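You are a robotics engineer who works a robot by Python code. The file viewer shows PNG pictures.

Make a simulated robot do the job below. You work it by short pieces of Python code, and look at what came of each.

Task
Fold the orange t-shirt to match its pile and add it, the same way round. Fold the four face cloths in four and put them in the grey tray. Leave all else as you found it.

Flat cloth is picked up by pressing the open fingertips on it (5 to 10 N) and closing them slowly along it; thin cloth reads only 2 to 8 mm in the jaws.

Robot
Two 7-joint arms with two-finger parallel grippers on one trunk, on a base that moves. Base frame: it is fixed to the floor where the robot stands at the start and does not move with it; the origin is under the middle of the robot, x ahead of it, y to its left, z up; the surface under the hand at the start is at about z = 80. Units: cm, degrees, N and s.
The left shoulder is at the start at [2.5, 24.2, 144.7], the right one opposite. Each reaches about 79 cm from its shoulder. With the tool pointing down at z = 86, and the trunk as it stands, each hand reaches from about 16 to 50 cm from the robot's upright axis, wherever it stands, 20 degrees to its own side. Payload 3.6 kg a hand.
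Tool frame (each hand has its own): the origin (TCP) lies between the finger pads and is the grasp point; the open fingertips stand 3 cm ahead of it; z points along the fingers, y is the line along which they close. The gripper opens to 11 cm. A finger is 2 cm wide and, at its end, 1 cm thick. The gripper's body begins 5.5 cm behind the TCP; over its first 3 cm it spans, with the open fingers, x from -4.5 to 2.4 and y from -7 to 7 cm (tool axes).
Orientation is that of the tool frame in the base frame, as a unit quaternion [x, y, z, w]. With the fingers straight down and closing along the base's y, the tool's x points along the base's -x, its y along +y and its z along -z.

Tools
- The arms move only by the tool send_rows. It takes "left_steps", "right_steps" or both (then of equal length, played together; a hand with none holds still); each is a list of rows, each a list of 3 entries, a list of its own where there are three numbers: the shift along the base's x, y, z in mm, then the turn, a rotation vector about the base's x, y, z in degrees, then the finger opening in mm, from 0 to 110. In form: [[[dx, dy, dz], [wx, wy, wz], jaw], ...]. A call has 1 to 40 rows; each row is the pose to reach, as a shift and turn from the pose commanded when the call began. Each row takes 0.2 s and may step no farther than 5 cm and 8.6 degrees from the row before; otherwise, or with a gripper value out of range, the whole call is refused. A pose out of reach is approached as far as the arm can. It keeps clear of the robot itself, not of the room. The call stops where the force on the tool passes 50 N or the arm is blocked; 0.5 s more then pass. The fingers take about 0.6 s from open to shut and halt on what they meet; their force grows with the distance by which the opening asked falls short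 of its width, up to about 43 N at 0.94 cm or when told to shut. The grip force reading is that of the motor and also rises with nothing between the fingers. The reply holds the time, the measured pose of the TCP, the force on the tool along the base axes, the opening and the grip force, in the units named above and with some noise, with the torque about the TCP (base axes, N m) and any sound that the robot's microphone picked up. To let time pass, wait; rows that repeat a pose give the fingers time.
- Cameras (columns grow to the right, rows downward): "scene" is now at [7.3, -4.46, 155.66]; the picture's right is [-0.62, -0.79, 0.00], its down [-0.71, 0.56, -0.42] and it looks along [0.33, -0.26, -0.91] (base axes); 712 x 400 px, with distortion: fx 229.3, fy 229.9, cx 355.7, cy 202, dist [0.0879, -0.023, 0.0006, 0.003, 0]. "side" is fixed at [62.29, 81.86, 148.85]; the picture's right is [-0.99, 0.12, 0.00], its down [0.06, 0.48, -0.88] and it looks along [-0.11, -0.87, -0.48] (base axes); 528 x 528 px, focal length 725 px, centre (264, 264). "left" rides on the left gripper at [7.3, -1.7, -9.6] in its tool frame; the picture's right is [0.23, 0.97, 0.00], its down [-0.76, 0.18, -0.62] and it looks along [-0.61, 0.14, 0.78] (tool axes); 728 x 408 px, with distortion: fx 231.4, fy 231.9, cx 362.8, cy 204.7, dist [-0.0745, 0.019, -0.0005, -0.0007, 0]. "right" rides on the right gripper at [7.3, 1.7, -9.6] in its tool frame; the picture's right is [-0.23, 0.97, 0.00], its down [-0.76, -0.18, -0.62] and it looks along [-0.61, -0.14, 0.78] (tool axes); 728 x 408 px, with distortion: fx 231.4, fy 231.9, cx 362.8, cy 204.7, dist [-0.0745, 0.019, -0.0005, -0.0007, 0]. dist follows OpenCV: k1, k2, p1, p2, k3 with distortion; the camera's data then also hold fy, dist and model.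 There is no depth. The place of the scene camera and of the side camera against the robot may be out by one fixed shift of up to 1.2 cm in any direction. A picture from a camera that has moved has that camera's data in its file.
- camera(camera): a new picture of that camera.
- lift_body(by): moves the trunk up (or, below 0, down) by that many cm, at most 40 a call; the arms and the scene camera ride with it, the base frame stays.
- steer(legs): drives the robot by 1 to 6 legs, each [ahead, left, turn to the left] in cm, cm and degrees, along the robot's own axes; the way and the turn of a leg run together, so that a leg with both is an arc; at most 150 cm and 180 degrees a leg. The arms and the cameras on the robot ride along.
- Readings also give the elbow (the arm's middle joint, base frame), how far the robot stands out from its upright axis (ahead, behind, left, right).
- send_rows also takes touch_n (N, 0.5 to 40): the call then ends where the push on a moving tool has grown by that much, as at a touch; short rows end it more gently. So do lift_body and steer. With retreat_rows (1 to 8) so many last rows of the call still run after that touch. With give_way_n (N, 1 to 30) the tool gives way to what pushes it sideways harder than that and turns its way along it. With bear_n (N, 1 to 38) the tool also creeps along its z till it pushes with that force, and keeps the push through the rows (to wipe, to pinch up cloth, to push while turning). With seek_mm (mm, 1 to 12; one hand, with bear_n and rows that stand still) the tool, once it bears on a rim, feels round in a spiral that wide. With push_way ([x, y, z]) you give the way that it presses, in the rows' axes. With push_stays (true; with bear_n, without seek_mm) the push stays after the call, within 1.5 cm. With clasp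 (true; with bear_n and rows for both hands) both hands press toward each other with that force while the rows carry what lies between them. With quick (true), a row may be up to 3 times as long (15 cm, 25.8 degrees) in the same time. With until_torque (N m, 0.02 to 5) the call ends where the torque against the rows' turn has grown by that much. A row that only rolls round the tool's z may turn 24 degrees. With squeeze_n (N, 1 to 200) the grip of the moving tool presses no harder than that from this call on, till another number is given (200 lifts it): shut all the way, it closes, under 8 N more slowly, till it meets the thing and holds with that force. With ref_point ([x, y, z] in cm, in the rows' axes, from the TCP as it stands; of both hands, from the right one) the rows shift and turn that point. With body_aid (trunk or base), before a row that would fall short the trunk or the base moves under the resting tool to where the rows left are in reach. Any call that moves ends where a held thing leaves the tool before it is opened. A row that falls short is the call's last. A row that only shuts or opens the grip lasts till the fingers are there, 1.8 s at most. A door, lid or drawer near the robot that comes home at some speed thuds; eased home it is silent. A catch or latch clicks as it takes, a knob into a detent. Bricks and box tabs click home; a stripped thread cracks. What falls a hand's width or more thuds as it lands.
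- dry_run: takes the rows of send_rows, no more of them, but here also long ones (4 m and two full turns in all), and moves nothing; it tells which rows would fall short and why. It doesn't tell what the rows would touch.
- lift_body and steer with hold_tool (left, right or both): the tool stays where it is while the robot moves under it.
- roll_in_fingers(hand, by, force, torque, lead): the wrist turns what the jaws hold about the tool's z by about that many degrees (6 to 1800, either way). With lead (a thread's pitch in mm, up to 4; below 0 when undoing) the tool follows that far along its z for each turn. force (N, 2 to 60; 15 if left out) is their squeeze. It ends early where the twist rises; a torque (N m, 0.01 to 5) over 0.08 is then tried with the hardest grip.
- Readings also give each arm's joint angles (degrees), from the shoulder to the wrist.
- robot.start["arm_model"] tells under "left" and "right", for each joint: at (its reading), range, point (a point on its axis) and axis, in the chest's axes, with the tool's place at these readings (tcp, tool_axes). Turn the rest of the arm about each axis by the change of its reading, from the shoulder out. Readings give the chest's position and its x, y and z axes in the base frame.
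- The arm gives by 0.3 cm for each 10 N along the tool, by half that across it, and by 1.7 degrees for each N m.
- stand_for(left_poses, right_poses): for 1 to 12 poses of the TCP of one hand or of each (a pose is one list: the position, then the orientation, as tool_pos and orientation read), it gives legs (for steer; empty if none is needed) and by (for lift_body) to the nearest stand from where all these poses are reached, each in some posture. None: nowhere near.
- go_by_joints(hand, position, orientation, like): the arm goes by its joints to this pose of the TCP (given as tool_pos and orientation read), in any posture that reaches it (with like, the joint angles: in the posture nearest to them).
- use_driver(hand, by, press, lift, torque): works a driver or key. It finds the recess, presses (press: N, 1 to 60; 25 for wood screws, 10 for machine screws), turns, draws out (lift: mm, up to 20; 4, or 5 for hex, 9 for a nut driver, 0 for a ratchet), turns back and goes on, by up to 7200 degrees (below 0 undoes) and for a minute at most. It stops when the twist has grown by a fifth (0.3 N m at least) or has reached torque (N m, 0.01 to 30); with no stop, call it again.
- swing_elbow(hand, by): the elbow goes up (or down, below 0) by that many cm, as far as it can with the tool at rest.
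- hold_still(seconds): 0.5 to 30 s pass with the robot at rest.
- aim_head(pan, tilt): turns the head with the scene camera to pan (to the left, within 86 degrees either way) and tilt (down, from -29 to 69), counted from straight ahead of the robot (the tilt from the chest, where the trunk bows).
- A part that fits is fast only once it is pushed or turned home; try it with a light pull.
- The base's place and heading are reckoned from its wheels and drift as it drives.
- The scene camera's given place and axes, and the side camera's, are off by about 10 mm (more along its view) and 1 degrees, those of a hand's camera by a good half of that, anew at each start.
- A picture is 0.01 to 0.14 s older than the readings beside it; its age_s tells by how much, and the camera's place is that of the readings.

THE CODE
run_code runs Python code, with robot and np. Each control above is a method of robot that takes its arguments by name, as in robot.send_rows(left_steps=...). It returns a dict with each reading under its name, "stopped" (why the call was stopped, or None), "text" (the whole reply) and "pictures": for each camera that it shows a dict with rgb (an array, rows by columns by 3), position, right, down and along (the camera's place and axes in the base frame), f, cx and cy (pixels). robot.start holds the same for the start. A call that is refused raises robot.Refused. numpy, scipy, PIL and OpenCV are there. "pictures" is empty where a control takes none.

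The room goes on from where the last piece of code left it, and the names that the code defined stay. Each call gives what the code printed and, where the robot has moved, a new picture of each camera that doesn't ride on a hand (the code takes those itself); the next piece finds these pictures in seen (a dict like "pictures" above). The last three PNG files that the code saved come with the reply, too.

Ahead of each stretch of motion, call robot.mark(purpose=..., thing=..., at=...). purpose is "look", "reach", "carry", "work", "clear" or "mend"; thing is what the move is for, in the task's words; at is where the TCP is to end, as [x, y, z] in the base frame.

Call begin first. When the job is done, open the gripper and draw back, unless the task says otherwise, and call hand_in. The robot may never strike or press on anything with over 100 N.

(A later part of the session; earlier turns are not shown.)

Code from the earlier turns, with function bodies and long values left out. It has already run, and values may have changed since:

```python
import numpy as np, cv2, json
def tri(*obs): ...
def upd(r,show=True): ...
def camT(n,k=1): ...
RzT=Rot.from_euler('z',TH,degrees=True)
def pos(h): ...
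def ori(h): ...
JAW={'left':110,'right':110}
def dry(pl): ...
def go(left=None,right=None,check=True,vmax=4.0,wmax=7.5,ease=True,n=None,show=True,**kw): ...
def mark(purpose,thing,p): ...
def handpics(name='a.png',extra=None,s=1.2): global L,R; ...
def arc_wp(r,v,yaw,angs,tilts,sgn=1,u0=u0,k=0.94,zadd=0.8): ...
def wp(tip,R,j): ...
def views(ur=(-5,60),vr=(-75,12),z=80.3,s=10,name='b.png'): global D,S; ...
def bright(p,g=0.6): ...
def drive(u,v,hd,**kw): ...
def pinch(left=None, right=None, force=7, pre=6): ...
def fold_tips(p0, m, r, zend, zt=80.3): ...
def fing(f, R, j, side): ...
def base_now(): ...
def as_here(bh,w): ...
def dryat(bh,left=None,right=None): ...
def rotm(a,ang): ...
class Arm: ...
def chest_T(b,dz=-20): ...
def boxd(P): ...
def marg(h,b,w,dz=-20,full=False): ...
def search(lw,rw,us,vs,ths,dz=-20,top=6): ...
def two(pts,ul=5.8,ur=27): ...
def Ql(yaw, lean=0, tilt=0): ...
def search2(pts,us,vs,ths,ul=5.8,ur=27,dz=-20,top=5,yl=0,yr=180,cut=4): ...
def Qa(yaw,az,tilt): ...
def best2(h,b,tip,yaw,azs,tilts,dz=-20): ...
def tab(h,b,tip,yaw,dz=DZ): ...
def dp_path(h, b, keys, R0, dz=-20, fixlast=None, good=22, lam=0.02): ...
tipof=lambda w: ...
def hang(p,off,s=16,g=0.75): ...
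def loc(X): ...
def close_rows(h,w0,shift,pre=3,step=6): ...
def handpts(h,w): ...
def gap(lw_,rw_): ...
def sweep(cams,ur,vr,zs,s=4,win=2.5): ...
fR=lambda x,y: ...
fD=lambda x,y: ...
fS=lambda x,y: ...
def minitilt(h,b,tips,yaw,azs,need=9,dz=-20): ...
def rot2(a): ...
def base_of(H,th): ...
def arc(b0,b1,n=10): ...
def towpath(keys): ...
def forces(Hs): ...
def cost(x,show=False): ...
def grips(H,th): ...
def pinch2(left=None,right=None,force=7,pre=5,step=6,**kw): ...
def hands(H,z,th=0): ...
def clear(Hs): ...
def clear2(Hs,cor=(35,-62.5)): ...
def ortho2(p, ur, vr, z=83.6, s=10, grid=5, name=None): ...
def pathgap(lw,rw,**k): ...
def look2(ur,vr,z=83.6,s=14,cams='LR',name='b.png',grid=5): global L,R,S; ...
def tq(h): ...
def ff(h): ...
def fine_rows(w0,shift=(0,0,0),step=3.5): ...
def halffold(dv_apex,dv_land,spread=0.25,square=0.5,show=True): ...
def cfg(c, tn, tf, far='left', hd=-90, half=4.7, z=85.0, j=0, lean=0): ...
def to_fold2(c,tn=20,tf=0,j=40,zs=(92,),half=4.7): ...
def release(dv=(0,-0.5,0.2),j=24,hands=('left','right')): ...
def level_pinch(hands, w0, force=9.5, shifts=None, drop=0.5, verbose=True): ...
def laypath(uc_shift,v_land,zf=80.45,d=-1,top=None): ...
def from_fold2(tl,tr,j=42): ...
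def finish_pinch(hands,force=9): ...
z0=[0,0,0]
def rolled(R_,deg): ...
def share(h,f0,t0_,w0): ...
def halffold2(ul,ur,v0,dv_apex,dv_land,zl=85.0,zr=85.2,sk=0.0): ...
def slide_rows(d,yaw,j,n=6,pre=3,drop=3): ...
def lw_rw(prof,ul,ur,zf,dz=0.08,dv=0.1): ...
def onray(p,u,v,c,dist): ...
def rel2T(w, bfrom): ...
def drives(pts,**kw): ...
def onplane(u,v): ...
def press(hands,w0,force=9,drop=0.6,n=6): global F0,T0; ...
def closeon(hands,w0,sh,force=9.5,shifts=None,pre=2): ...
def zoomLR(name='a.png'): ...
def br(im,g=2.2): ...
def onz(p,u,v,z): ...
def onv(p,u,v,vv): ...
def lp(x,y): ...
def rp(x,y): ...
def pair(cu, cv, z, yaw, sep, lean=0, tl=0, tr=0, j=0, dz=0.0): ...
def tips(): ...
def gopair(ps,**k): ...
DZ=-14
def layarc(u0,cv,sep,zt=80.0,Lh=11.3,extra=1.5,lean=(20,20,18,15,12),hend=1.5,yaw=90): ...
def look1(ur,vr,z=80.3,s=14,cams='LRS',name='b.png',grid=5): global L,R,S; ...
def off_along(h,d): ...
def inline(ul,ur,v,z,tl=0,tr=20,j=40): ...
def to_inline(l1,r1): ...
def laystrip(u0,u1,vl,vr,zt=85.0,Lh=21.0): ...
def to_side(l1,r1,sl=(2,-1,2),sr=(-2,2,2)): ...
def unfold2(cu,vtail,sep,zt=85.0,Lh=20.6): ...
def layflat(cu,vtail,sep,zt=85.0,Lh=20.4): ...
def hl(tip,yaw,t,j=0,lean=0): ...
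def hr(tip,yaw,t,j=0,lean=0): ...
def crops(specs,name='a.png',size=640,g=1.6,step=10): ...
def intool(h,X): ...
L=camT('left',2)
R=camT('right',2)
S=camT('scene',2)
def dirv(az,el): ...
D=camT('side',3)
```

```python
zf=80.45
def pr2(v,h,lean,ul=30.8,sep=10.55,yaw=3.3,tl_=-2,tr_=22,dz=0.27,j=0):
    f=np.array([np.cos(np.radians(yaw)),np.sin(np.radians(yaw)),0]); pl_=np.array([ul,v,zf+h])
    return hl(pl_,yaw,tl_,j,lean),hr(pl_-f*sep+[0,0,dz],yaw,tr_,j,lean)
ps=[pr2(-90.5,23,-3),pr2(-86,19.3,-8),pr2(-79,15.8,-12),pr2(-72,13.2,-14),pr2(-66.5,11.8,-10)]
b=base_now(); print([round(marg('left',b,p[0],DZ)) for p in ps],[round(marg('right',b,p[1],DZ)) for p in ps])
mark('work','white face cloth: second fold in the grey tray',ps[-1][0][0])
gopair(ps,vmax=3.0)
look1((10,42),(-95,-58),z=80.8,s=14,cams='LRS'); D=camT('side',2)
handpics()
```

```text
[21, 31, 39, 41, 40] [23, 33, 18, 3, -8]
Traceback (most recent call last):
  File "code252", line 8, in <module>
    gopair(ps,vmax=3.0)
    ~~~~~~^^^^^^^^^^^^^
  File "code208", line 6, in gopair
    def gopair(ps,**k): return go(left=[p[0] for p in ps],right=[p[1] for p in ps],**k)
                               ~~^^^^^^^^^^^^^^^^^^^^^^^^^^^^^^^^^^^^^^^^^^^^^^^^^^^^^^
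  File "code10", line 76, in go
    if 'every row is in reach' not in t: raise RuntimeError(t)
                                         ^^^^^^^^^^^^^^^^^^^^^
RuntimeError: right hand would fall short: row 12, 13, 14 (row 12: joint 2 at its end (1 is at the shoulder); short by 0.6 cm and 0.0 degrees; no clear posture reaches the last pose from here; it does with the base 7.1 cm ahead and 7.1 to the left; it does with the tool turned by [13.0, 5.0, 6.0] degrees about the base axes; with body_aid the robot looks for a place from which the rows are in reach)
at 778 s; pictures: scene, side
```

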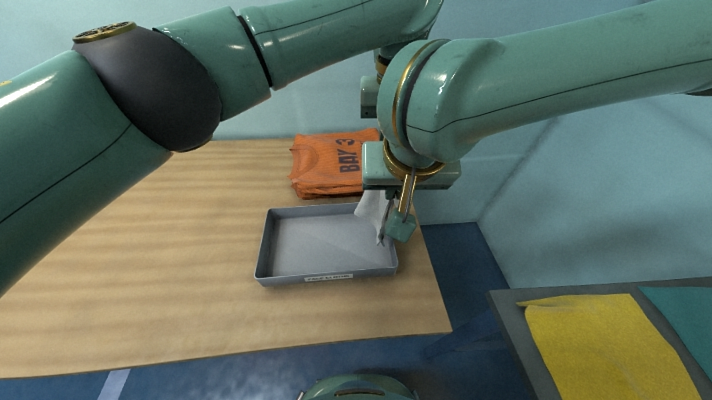

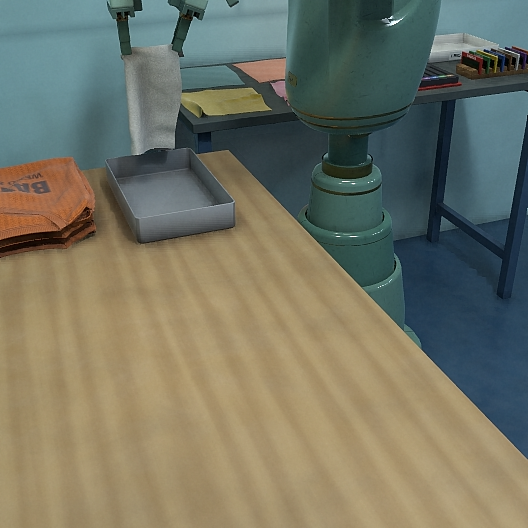

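```python
ps=[pr2(-90.5,23,-3),pr2(-86.5,19.0,-6),pr2(-81.5,15,-8),pr2(-77.5,12.3,-8)]
print([round(marg('left',b,p[0],DZ)) for p in ps],[round(marg('right',b,p[1],DZ)) for p in ps])
mark('work','white face cloth: second fold in the grey tray',ps[-1][0][0]+[0,10,0])
gopair(ps,vmax=3.0,show=False)
look1((10,42),(-100,-58),z=80.8,s=12,cams='LRS',name='a.png')
b=base_now(); drives([(b[0]-0.4,b[1]+9,b[2])])
look1((10,42),(-100,-58),z=80.8,s=12,cams='LRS'); print(tips())
```

```text
[21, 28, 33, 35] [23, 33, 25, 18]
[[-0.3  9.   0. ]]
t 782.3 stopped None
  left T [ 30.42 -68.42  95.69] F [-1.3, -0.8, -0.7] w 0.74 g 19.7 elb [ 10.7 -45.4 118.4] q [67.8, 20.0, -78.4, 72.0, 101.9, -95.5, -98.6]
  right T [ 18.76 -69.14  95.8 ] F [1.9, -0.3, -0.5] w 0.74 g 19.5 elb [ 12.5 -94.8 122. ] q [78.0, -7.8, -107.6, 85.7, 85.2, -101.2, 128.7]
  base [22.42, -74.42, 14.4] [-20.5 -77.7] chest [24.19, -74.02, 131.04] [0.966, 0.2513, -0.06] out [62.0, 30.0, 39.0, 30.0]
(array([ 30.31372183, -68.83425797,  92.72084174]), array([ 19.90761234, -69.44804779,  93.04554234]))
at 782 s; pictures: scene, side, a.png, b.png
```

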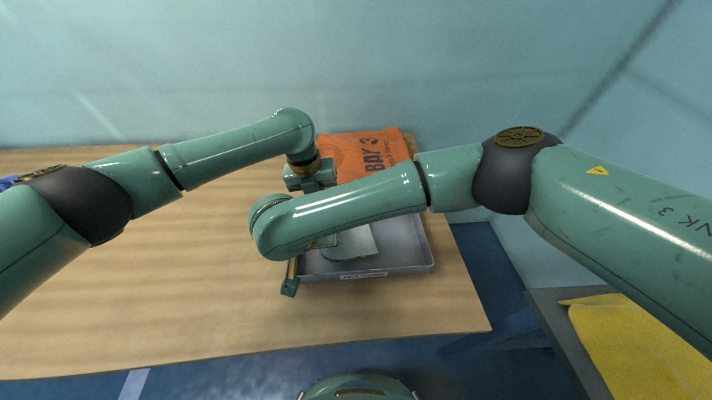

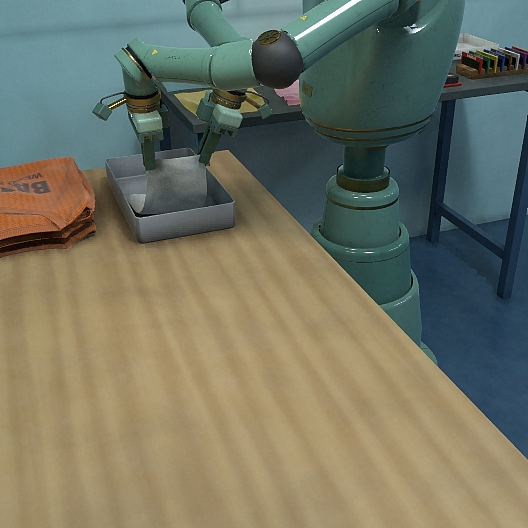

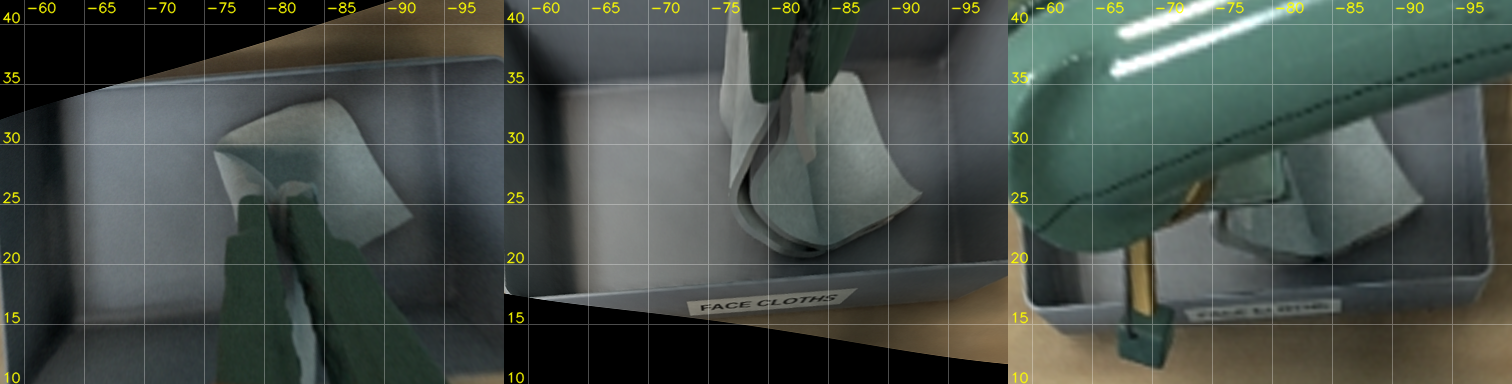

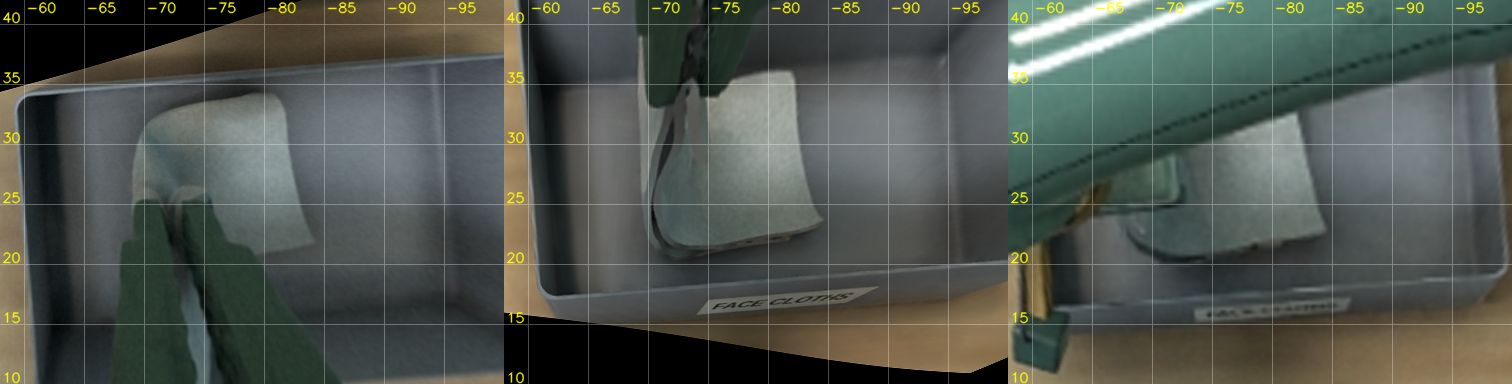

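```python
ps=[pr2(-65.3,12.0,0,ul=29.8,yaw=-1)]
b=base_now(); print([round(marg('right',b,p[1],DZ)) for p in ps])
gopair(ps,vmax=2.5,show=False)
look1((15,38),(-88,-60),z=81.0,s=24,cams='LR',grid=1); print(tips())
```

```text
[14]
(array([ 29.74122777, -65.312824  ,  92.41199739]), array([ 19.26025272, -65.06621484,  92.66199046]))
at 783 s; pictures: scene, side, b.png
```

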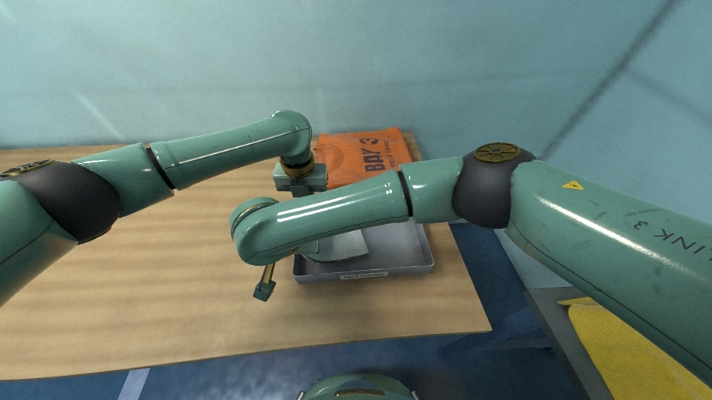

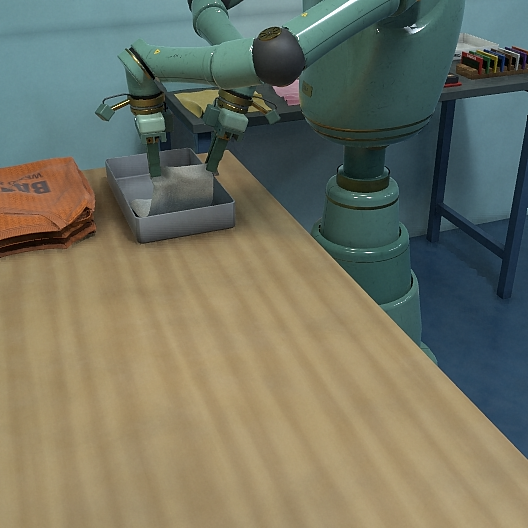

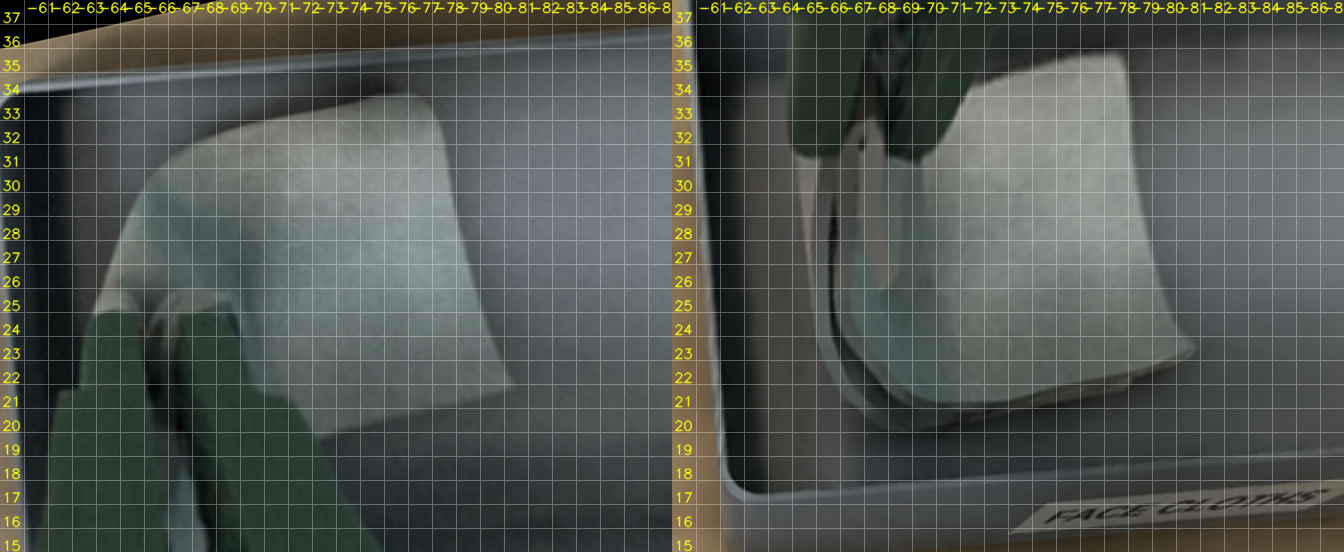

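```python
ps=[pr2(-68.0,11.0,12,ul=30.8,yaw=5),pr2(-71.8,7.8,20,ul=31.9,yaw=11,tl_=0),pr2(-74.6,4.3,12,ul=32.5,yaw=14,tl_=0),pr2(-74.9,2.0,0,ul=32.6,yaw=14.5,tl_=0)]
print([round(marg('left',b,p[0],DZ)) for p in ps],[round(marg('right',b,p[1],DZ)) for p in ps])
mark('work','white face cloth: second fold in the grey tray',ps[-1][0][0])
gopair(ps,vmax=2.5)
look1((15,38),(-88,-60),z=81.5,s=24,cams='LR',grid=1); handpics(); print(tips())
```

```text
[23, 2, -3, 4] [30, 44, 44, 37]
Traceback (most recent call last):
  File "code255", line 4, in <module>
    gopair(ps,vmax=2.5)
    ~~~~~~^^^^^^^^^^^^^
  File "code208", line 6, in gopair
    def gopair(ps,**k): return go(left=[p[0] for p in ps],right=[p[1] for p in ps],**k)
                               ~~^^^^^^^^^^^^^^^^^^^^^^^^^^^^^^^^^^^^^^^^^^^^^^^^^^^^^^
  File "code10", line 76, in go
    if 'every row is in reach' not in t: raise RuntimeError(t)
                                         ^^^^^^^^^^^^^^^^^^^^^
RuntimeError: left hand would fall short: row 6, 7, 8 (row 6: the arm is stretched; short by 0.7 cm and 1.0 degrees; the last pose is in reach with the trunk moved by -10.0 cm; with body_aid the robot looks for a place from which the rows are in reach)
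at 783 s; pictures: scene, side
```

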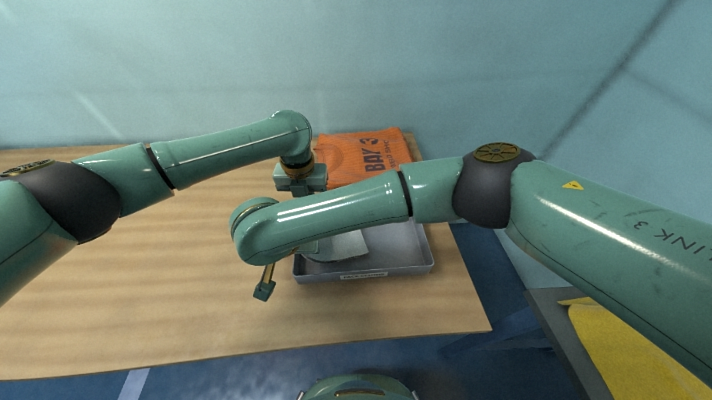

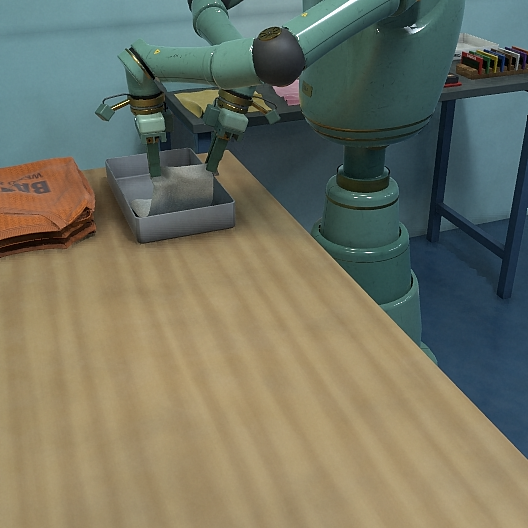

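```python
ps=[pr2(-68.0,11.0,7,ul=30.8,yaw=5,tl_=0),pr2(-71.8,7.8,11,ul=31.9,yaw=11,tl_=3,tr_=24),pr2(-74.6,4.3,6,ul=32.5,yaw=14,tl_=3,tr_=24),pr2(-74.9,2.0,0,ul=32.6,yaw=14.5,tl_=2,tr_=24)]
print([round(marg('left',b,p[0],DZ)) for p in ps],[round(marg('right',b,p[1],DZ)) for p in ps],[round(gap(*p),1) for p in ps])
gopair(ps,vmax=2.5)
look1((15,38),(-88,-60),z=81.5,s=24,cams='LR',grid=1); handpics(); print(tips())
```

```text
[29, 15, 7, 6] [27, 39, 41, 38] [np.float64(5.3), np.float64(5.1), np.float64(5.1), np.float64(5.3)]
t 786.0 stopped None
  left T [ 32.5  -74.93  85.53] F [-1.5, -0.7, 0.2] w 0.67 g 17.1 elb [  9.8 -60.1 115.9] q [63.4, -7.0, -84.6, 30.4, 87.2, -80.5, -101.9]
  right T [ 21.18 -77.87  85.64] F [1.5, 0.2, 1.5] w 0.69 g 17.5 elb [  10.9 -105.4  116.4] q [67.5, 11.6, -111.9, 89.4, 55.6, -71.6, 107.1]
  base [22.42, -74.43, 14.4] [-20.5 -77.7] chest [24.13, -74.0, 131.1] [0.9661, 0.2513, -0.0594] out [62.0, 30.0, 30.0, 34.0]
   {"left joints allow a turn about the tool's z of": [70.0, -270.0], "right joints allow a turn about the tool's z of": [120.0, -300.0]}
(array([ 32.61525518, -74.88306019,  82.53255025]), array([ 22.3440502 , -77.54505846,  82.89578311]))
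at 786 s; pictures: scene, side, b.png, a.png
```

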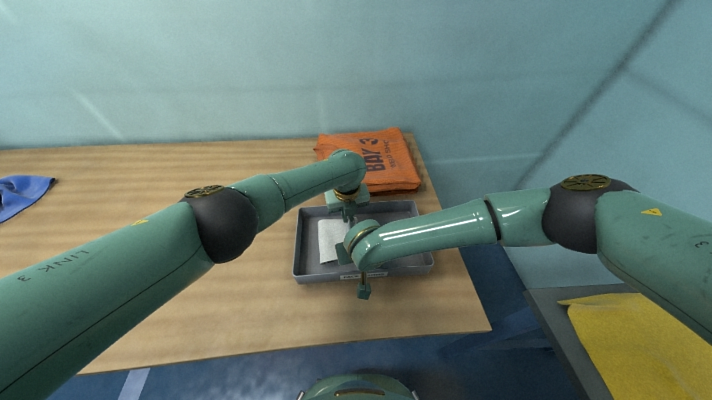

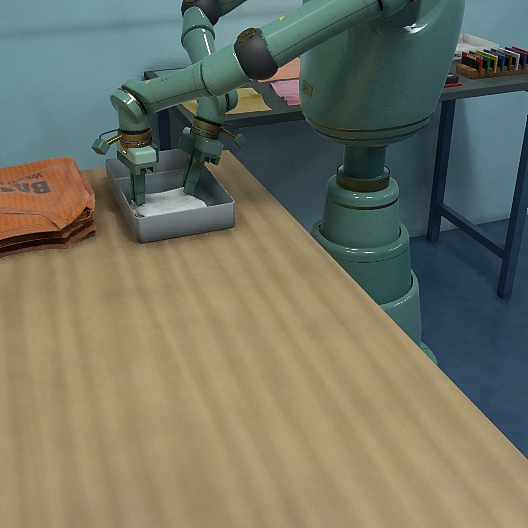

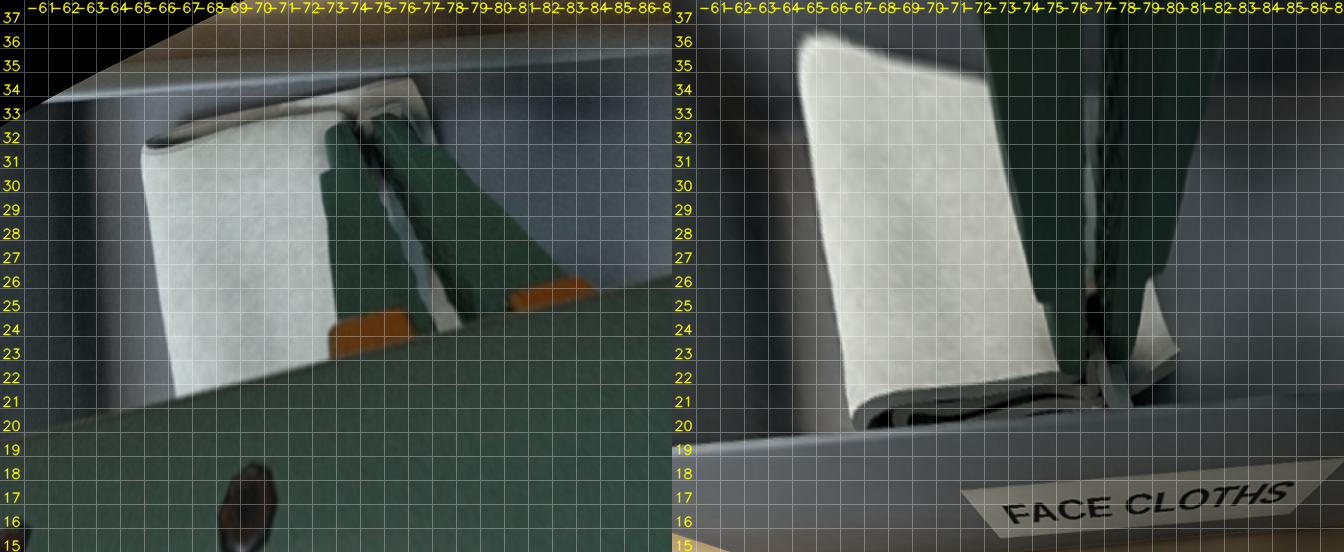

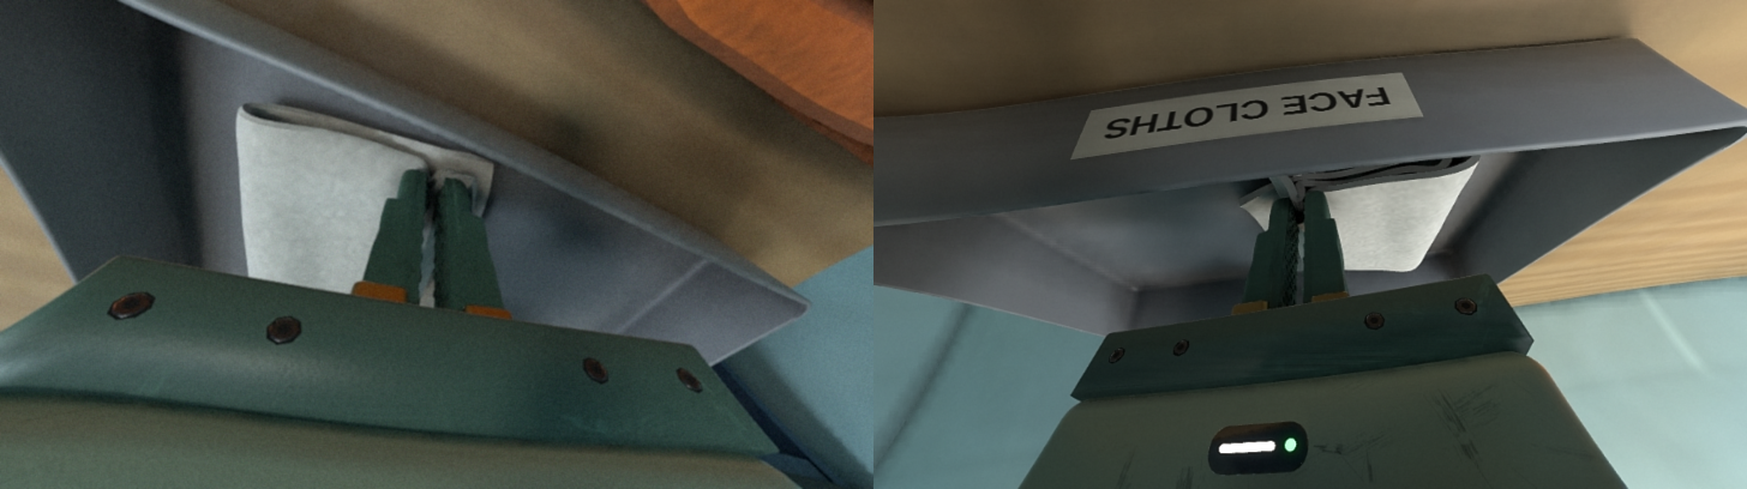

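```python
mark('clear','white face cloth',pos('left')+[0,0,12])
go(left=[(pos('left')+[0.2,0.4,-0.6],ori('left'),38)],right=[(pos('right')+[0,0.2,-0.1],ori('right'),38)],n=7,ease=False)
look1((15,38),(-88,-60),z=81.5,s=24,cams='LR',grid=1); handpics()
```

```text
t 787.7 stopped None
  left T [ 32.72 -74.54  84.96] F [0.4, -0.5, 1.6] w 3.8 g 0.0 elb [  9.7 -60.7 115.8] q [63.0, -8.1, -84.0, 26.8, 87.2, -78.9, -104.8]
  right T [ 21.19 -77.72  85.43] F [0.5, -0.6, -0.6] w 3.75 g 0.1 elb [  10.8 -105.1  116.3] q [67.2, 11.0, -111.9, 88.6, 55.8, -71.8, 106.9]
  base [22.42, -74.43, 14.4] [-20.5 -77.7] chest [24.15, -73.99, 131.1] [0.9661, 0.2513, -0.0596] out [63.0, 30.0, 30.0, 34.0]
   {"left joints allow a turn about the tool's z of": [60.0, -270.0], "right joints allow a turn about the tool's z of": [120.0, -300.0]}
at 788 s; pictures: scene, side, b.png, a.png
```

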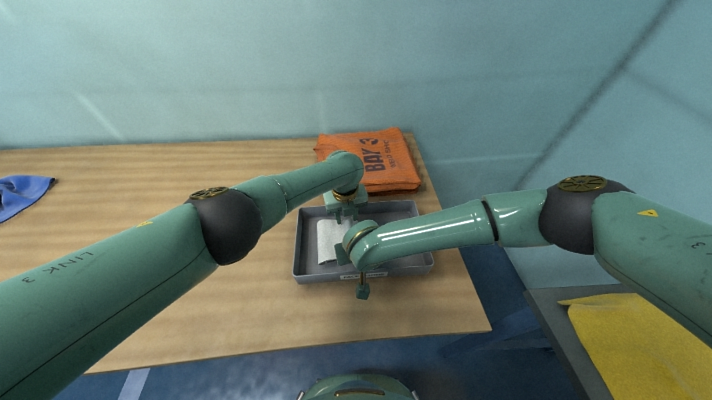

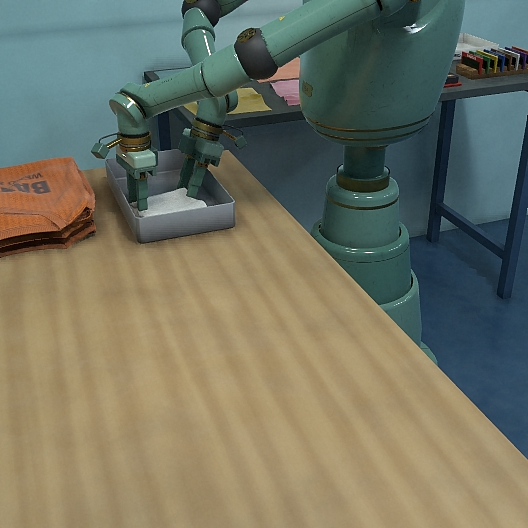

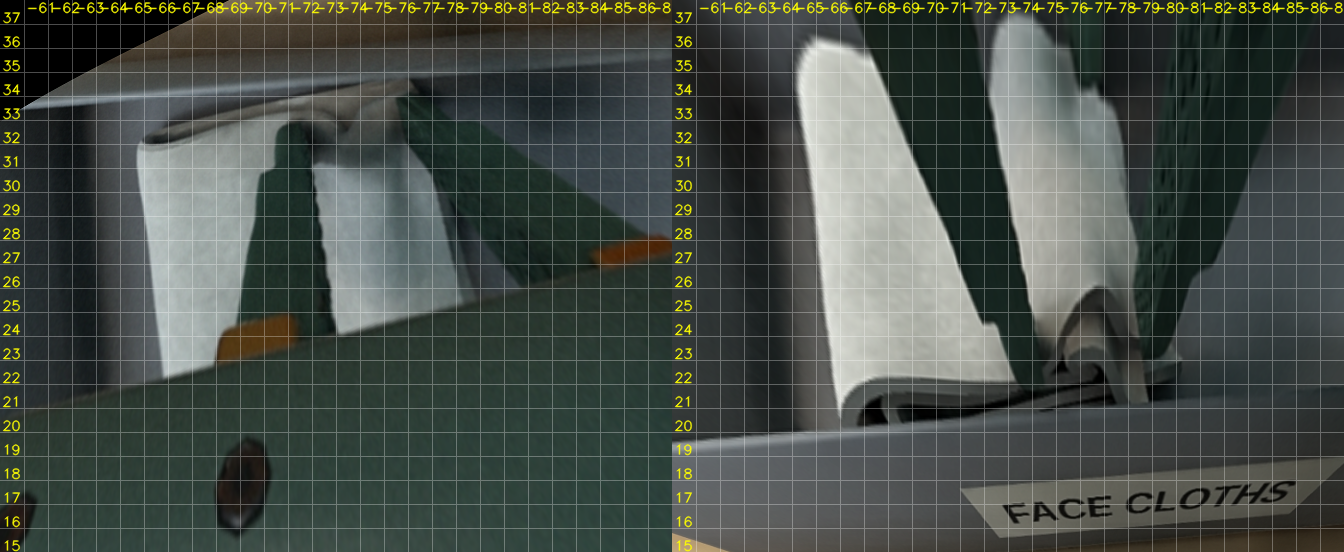

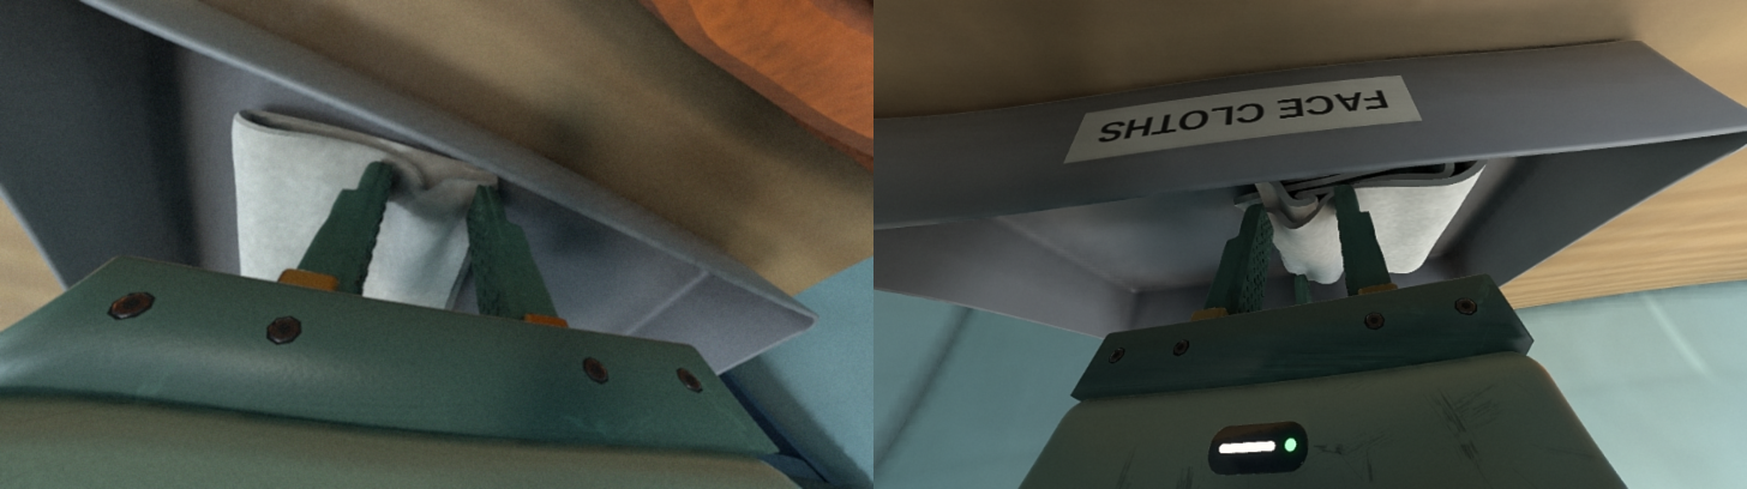

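```python
def rws(list_):  # [(du,dv,dz,j)] table cm -> rows
    return [[[float(x) for x in RzT.apply([a,b_,c])*10],z0,float(j)] for a,b_,c,j in list_]
ax=np.array([-np.sin(np.radians(14)),np.cos(np.radians(14))])
fs=(0.15,0.45,0.78,1.0)
lrows=rws([(0,0,-0.05,38)]*3+[(ax[0]*0.9*f,ax[1]*0.9*f,-0.05,38+18*f) for f in fs])
rrows=rws([(0.6,0.15,-0.2,38),(0.7,0.17,-0.5,38),(0.7,0.17,-0.6,38)]+[(0.7+ax[0]*1.0*f,0.17+ax[1]*1.0*f,-0.6,38+20*f) for f in fs])
mark('work','white face cloth: smooth it',pos('left'))
r=upd(robot.send_rows(left_steps=lrows,right_steps=rrows,bear_n=2.5,push_way=[0,0,-1])); JAW['left']=56; JAW['right']=58
look1((15,38),(-88,-60),z=81.5,s=24,cams='LR',grid=1); handpics()
```

```text
t 789.6 stopped None
  left T [ 32.51 -73.64  84.76] F [0.4, -0.3, 1.3] w 5.57 g 0.1 elb [  9.8 -59.  115.4] q [62.5, -5.0, -84.2, 31.7, 86.8, -79.6, -102.7]
  right T [ 21.61 -76.52  84.45] F [0.9, -1.1, 1.4] w 5.82 g 0.1 elb [  10.5 -103.8  115.5] q [65.7, 8.6, -111.5, 84.4, 55.0, -70.4, 105.7]
  base [22.42, -74.43, 14.4] [-20.5 -77.7] chest [24.15, -74.0, 131.1] [0.9661, 0.2513, -0.0596] out [63.0, 30.0, 30.0, 33.0]
   {"left joints allow a turn about the tool's z of": [70.0, -270.0], "right joints allow a turn about the tool's z of": [110.0, -300.0]}
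at 790 s; pictures: scene, side, b.png, a.png
```

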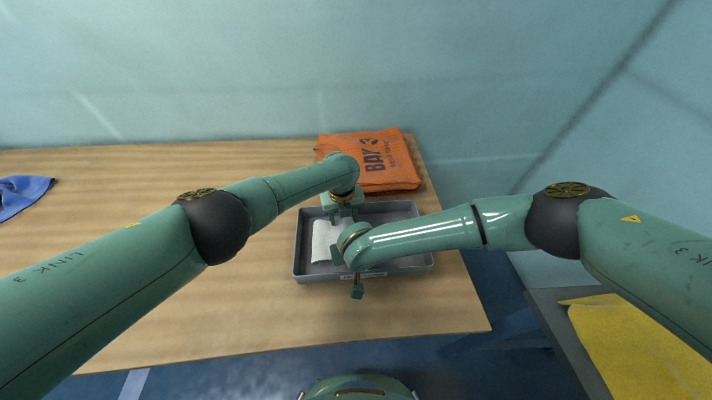

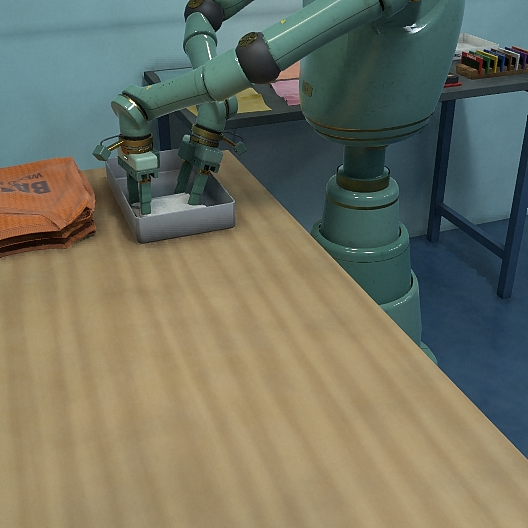

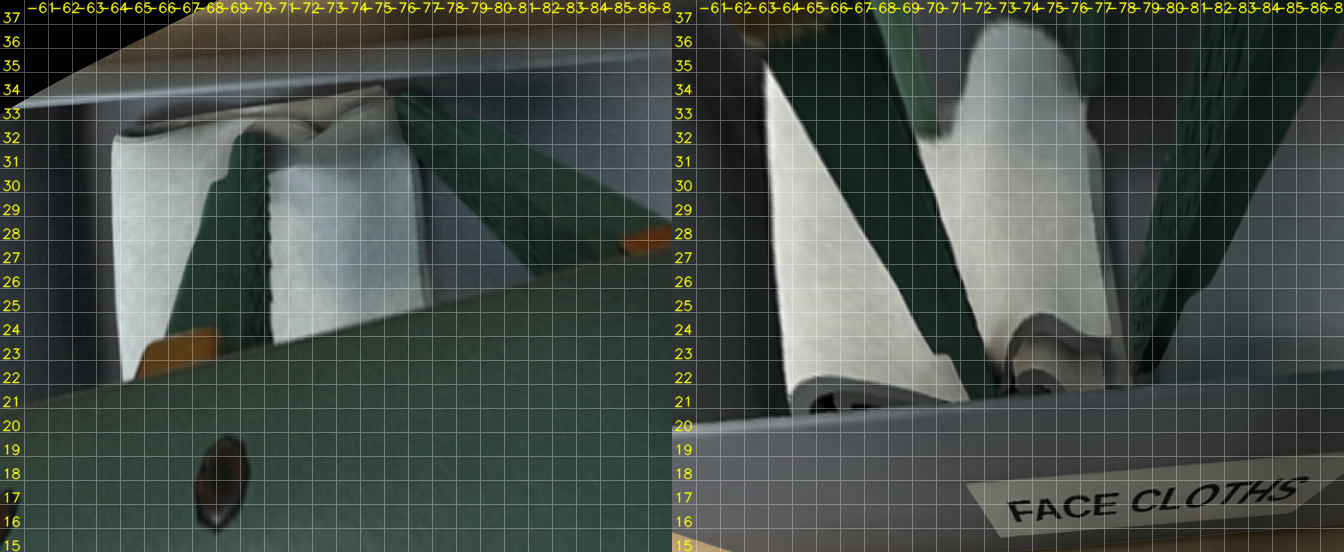

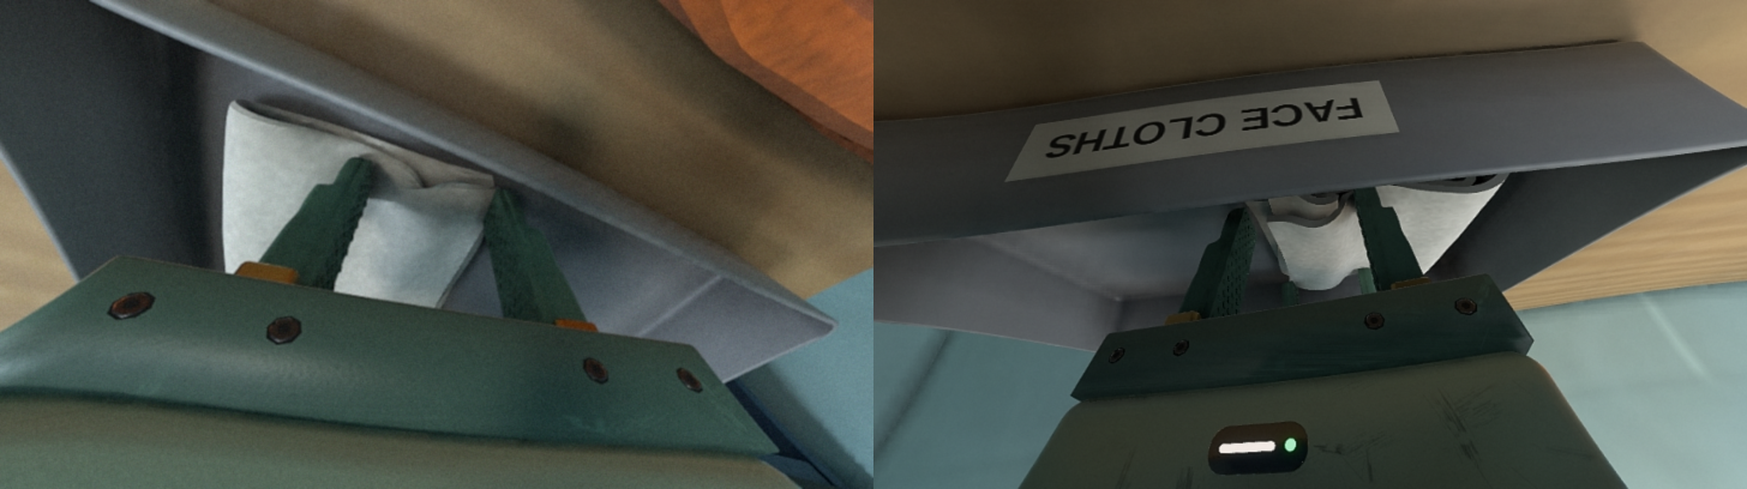

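```python
mark('clear','white face cloth',pos('left')+[-1,0,11])
go(left=[(pos('left')+[0,0,3],ori('left'),54),(pos('left')+[-1.5,0,11],ori('left'),50)],right=[(pos('right')+[-0.3,0,3],ori('right'),54),(pos('right')+[-2.0,-0.5,11],ori('right'),50)],show=False)
look1((15,38),(-88,-60),z=81.5,s=24,cams='LR',grid=1); D=camT('side',3)
crops([(L,(320,110),70),(R,(390,100),70),(D,(170,200),45)],size=560,g=1.4)
```

```text
at 791 s; pictures: scene, side, b.png, a.png
```

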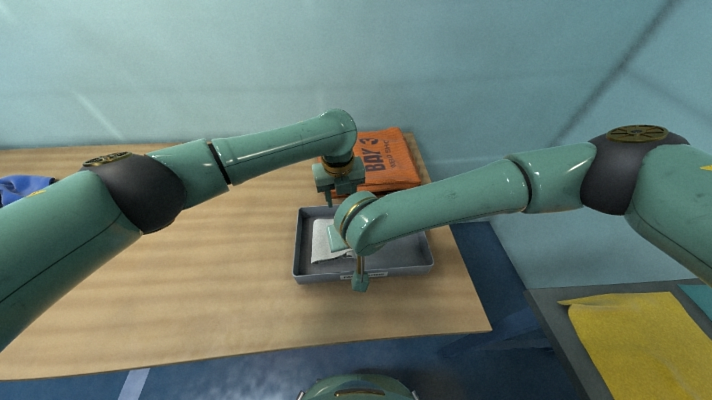

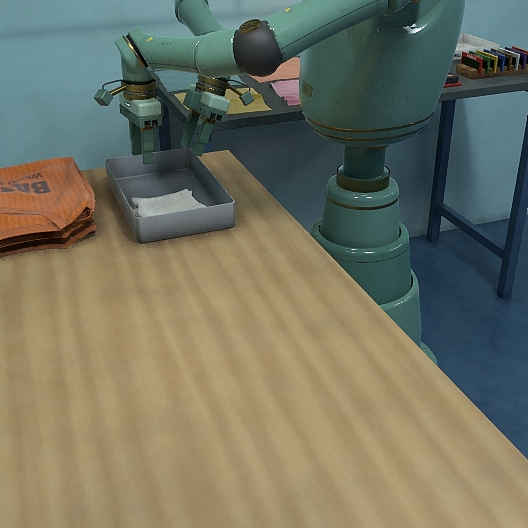

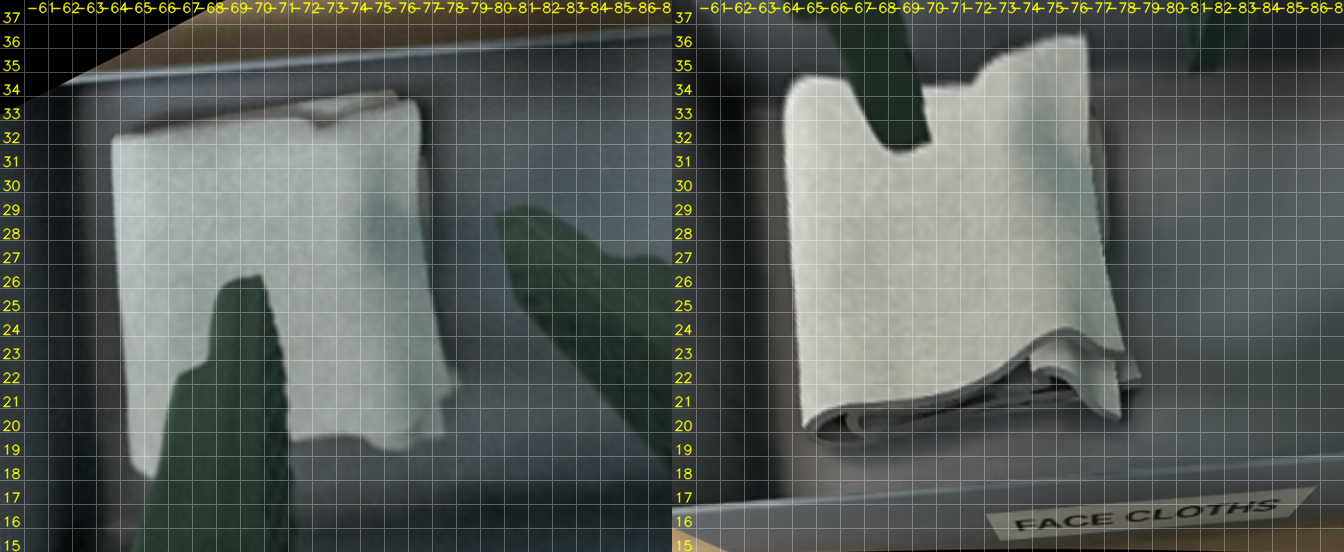

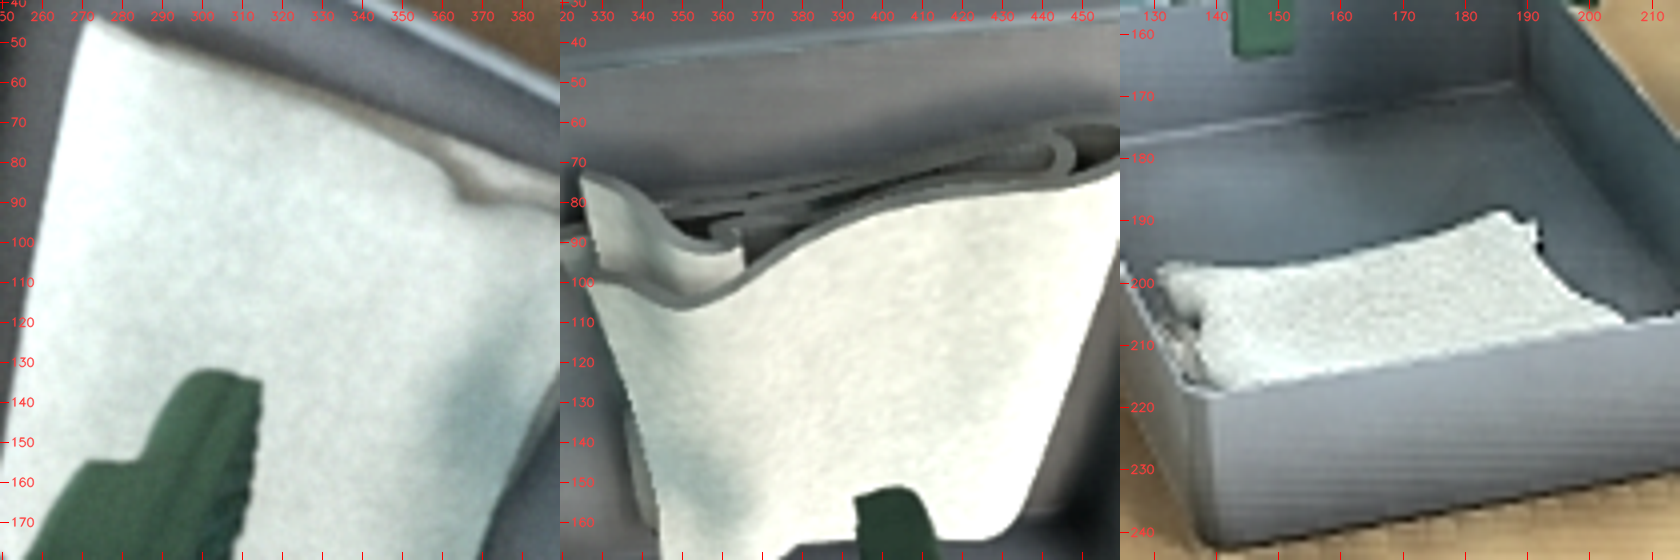

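```python
B4=(-23.5,12,0)
l1=rel2T(hl([12,33,91],35,0,40),B4); r1=rel2T(hr([12,-4,91],50,10,40),B4)
print(pathgap([l1],[r1]),marg('left',base_now(),l1,DZ),marg('right',base_now(),r1,DZ))
mark('reach','yellow face cloth',[12.6,44,84])
go(left=[l1],right=[r1],show=False)
upd(robot.lift_body(by=7),False); DZ+=7
drives([(-23.5,12,0)])
look1((0,62),(10,60),z=80.5,s=11,cams='LRS'); handpics()
```

```text
5.5 25.64470633242115 21.746631968646227
[[-3.  89.7  0. ]]
t 800.2 stopped None
  left T [ 12.15  31.69 100.95] F [0.2, -0.3, -0.4] w 4.07 g 0.0 elb [ -1.2  56.4 126.5] q [61.0, 48.7, -87.5, 114.0, 91.7, -95.8, -49.1]
  right T [ 11.82  -5.62 101.01] F [0.0, -0.5, -0.8] w 4.03 g 0.1 elb [  1.  -34.3 128.7] q [69.5, 47.1, -100.6, 118.5, 80.2, -77.6, 50.2]
  base [-2.88, 10.51, 14.3] [-23.9  10.9] chest [-1.63, 10.7, 138.04] [0.9673, 0.2519, -0.0301] out [44.0, 30.0, 52.0, 52.0]
at 800 s; pictures: scene, side, b.png, a.png
```

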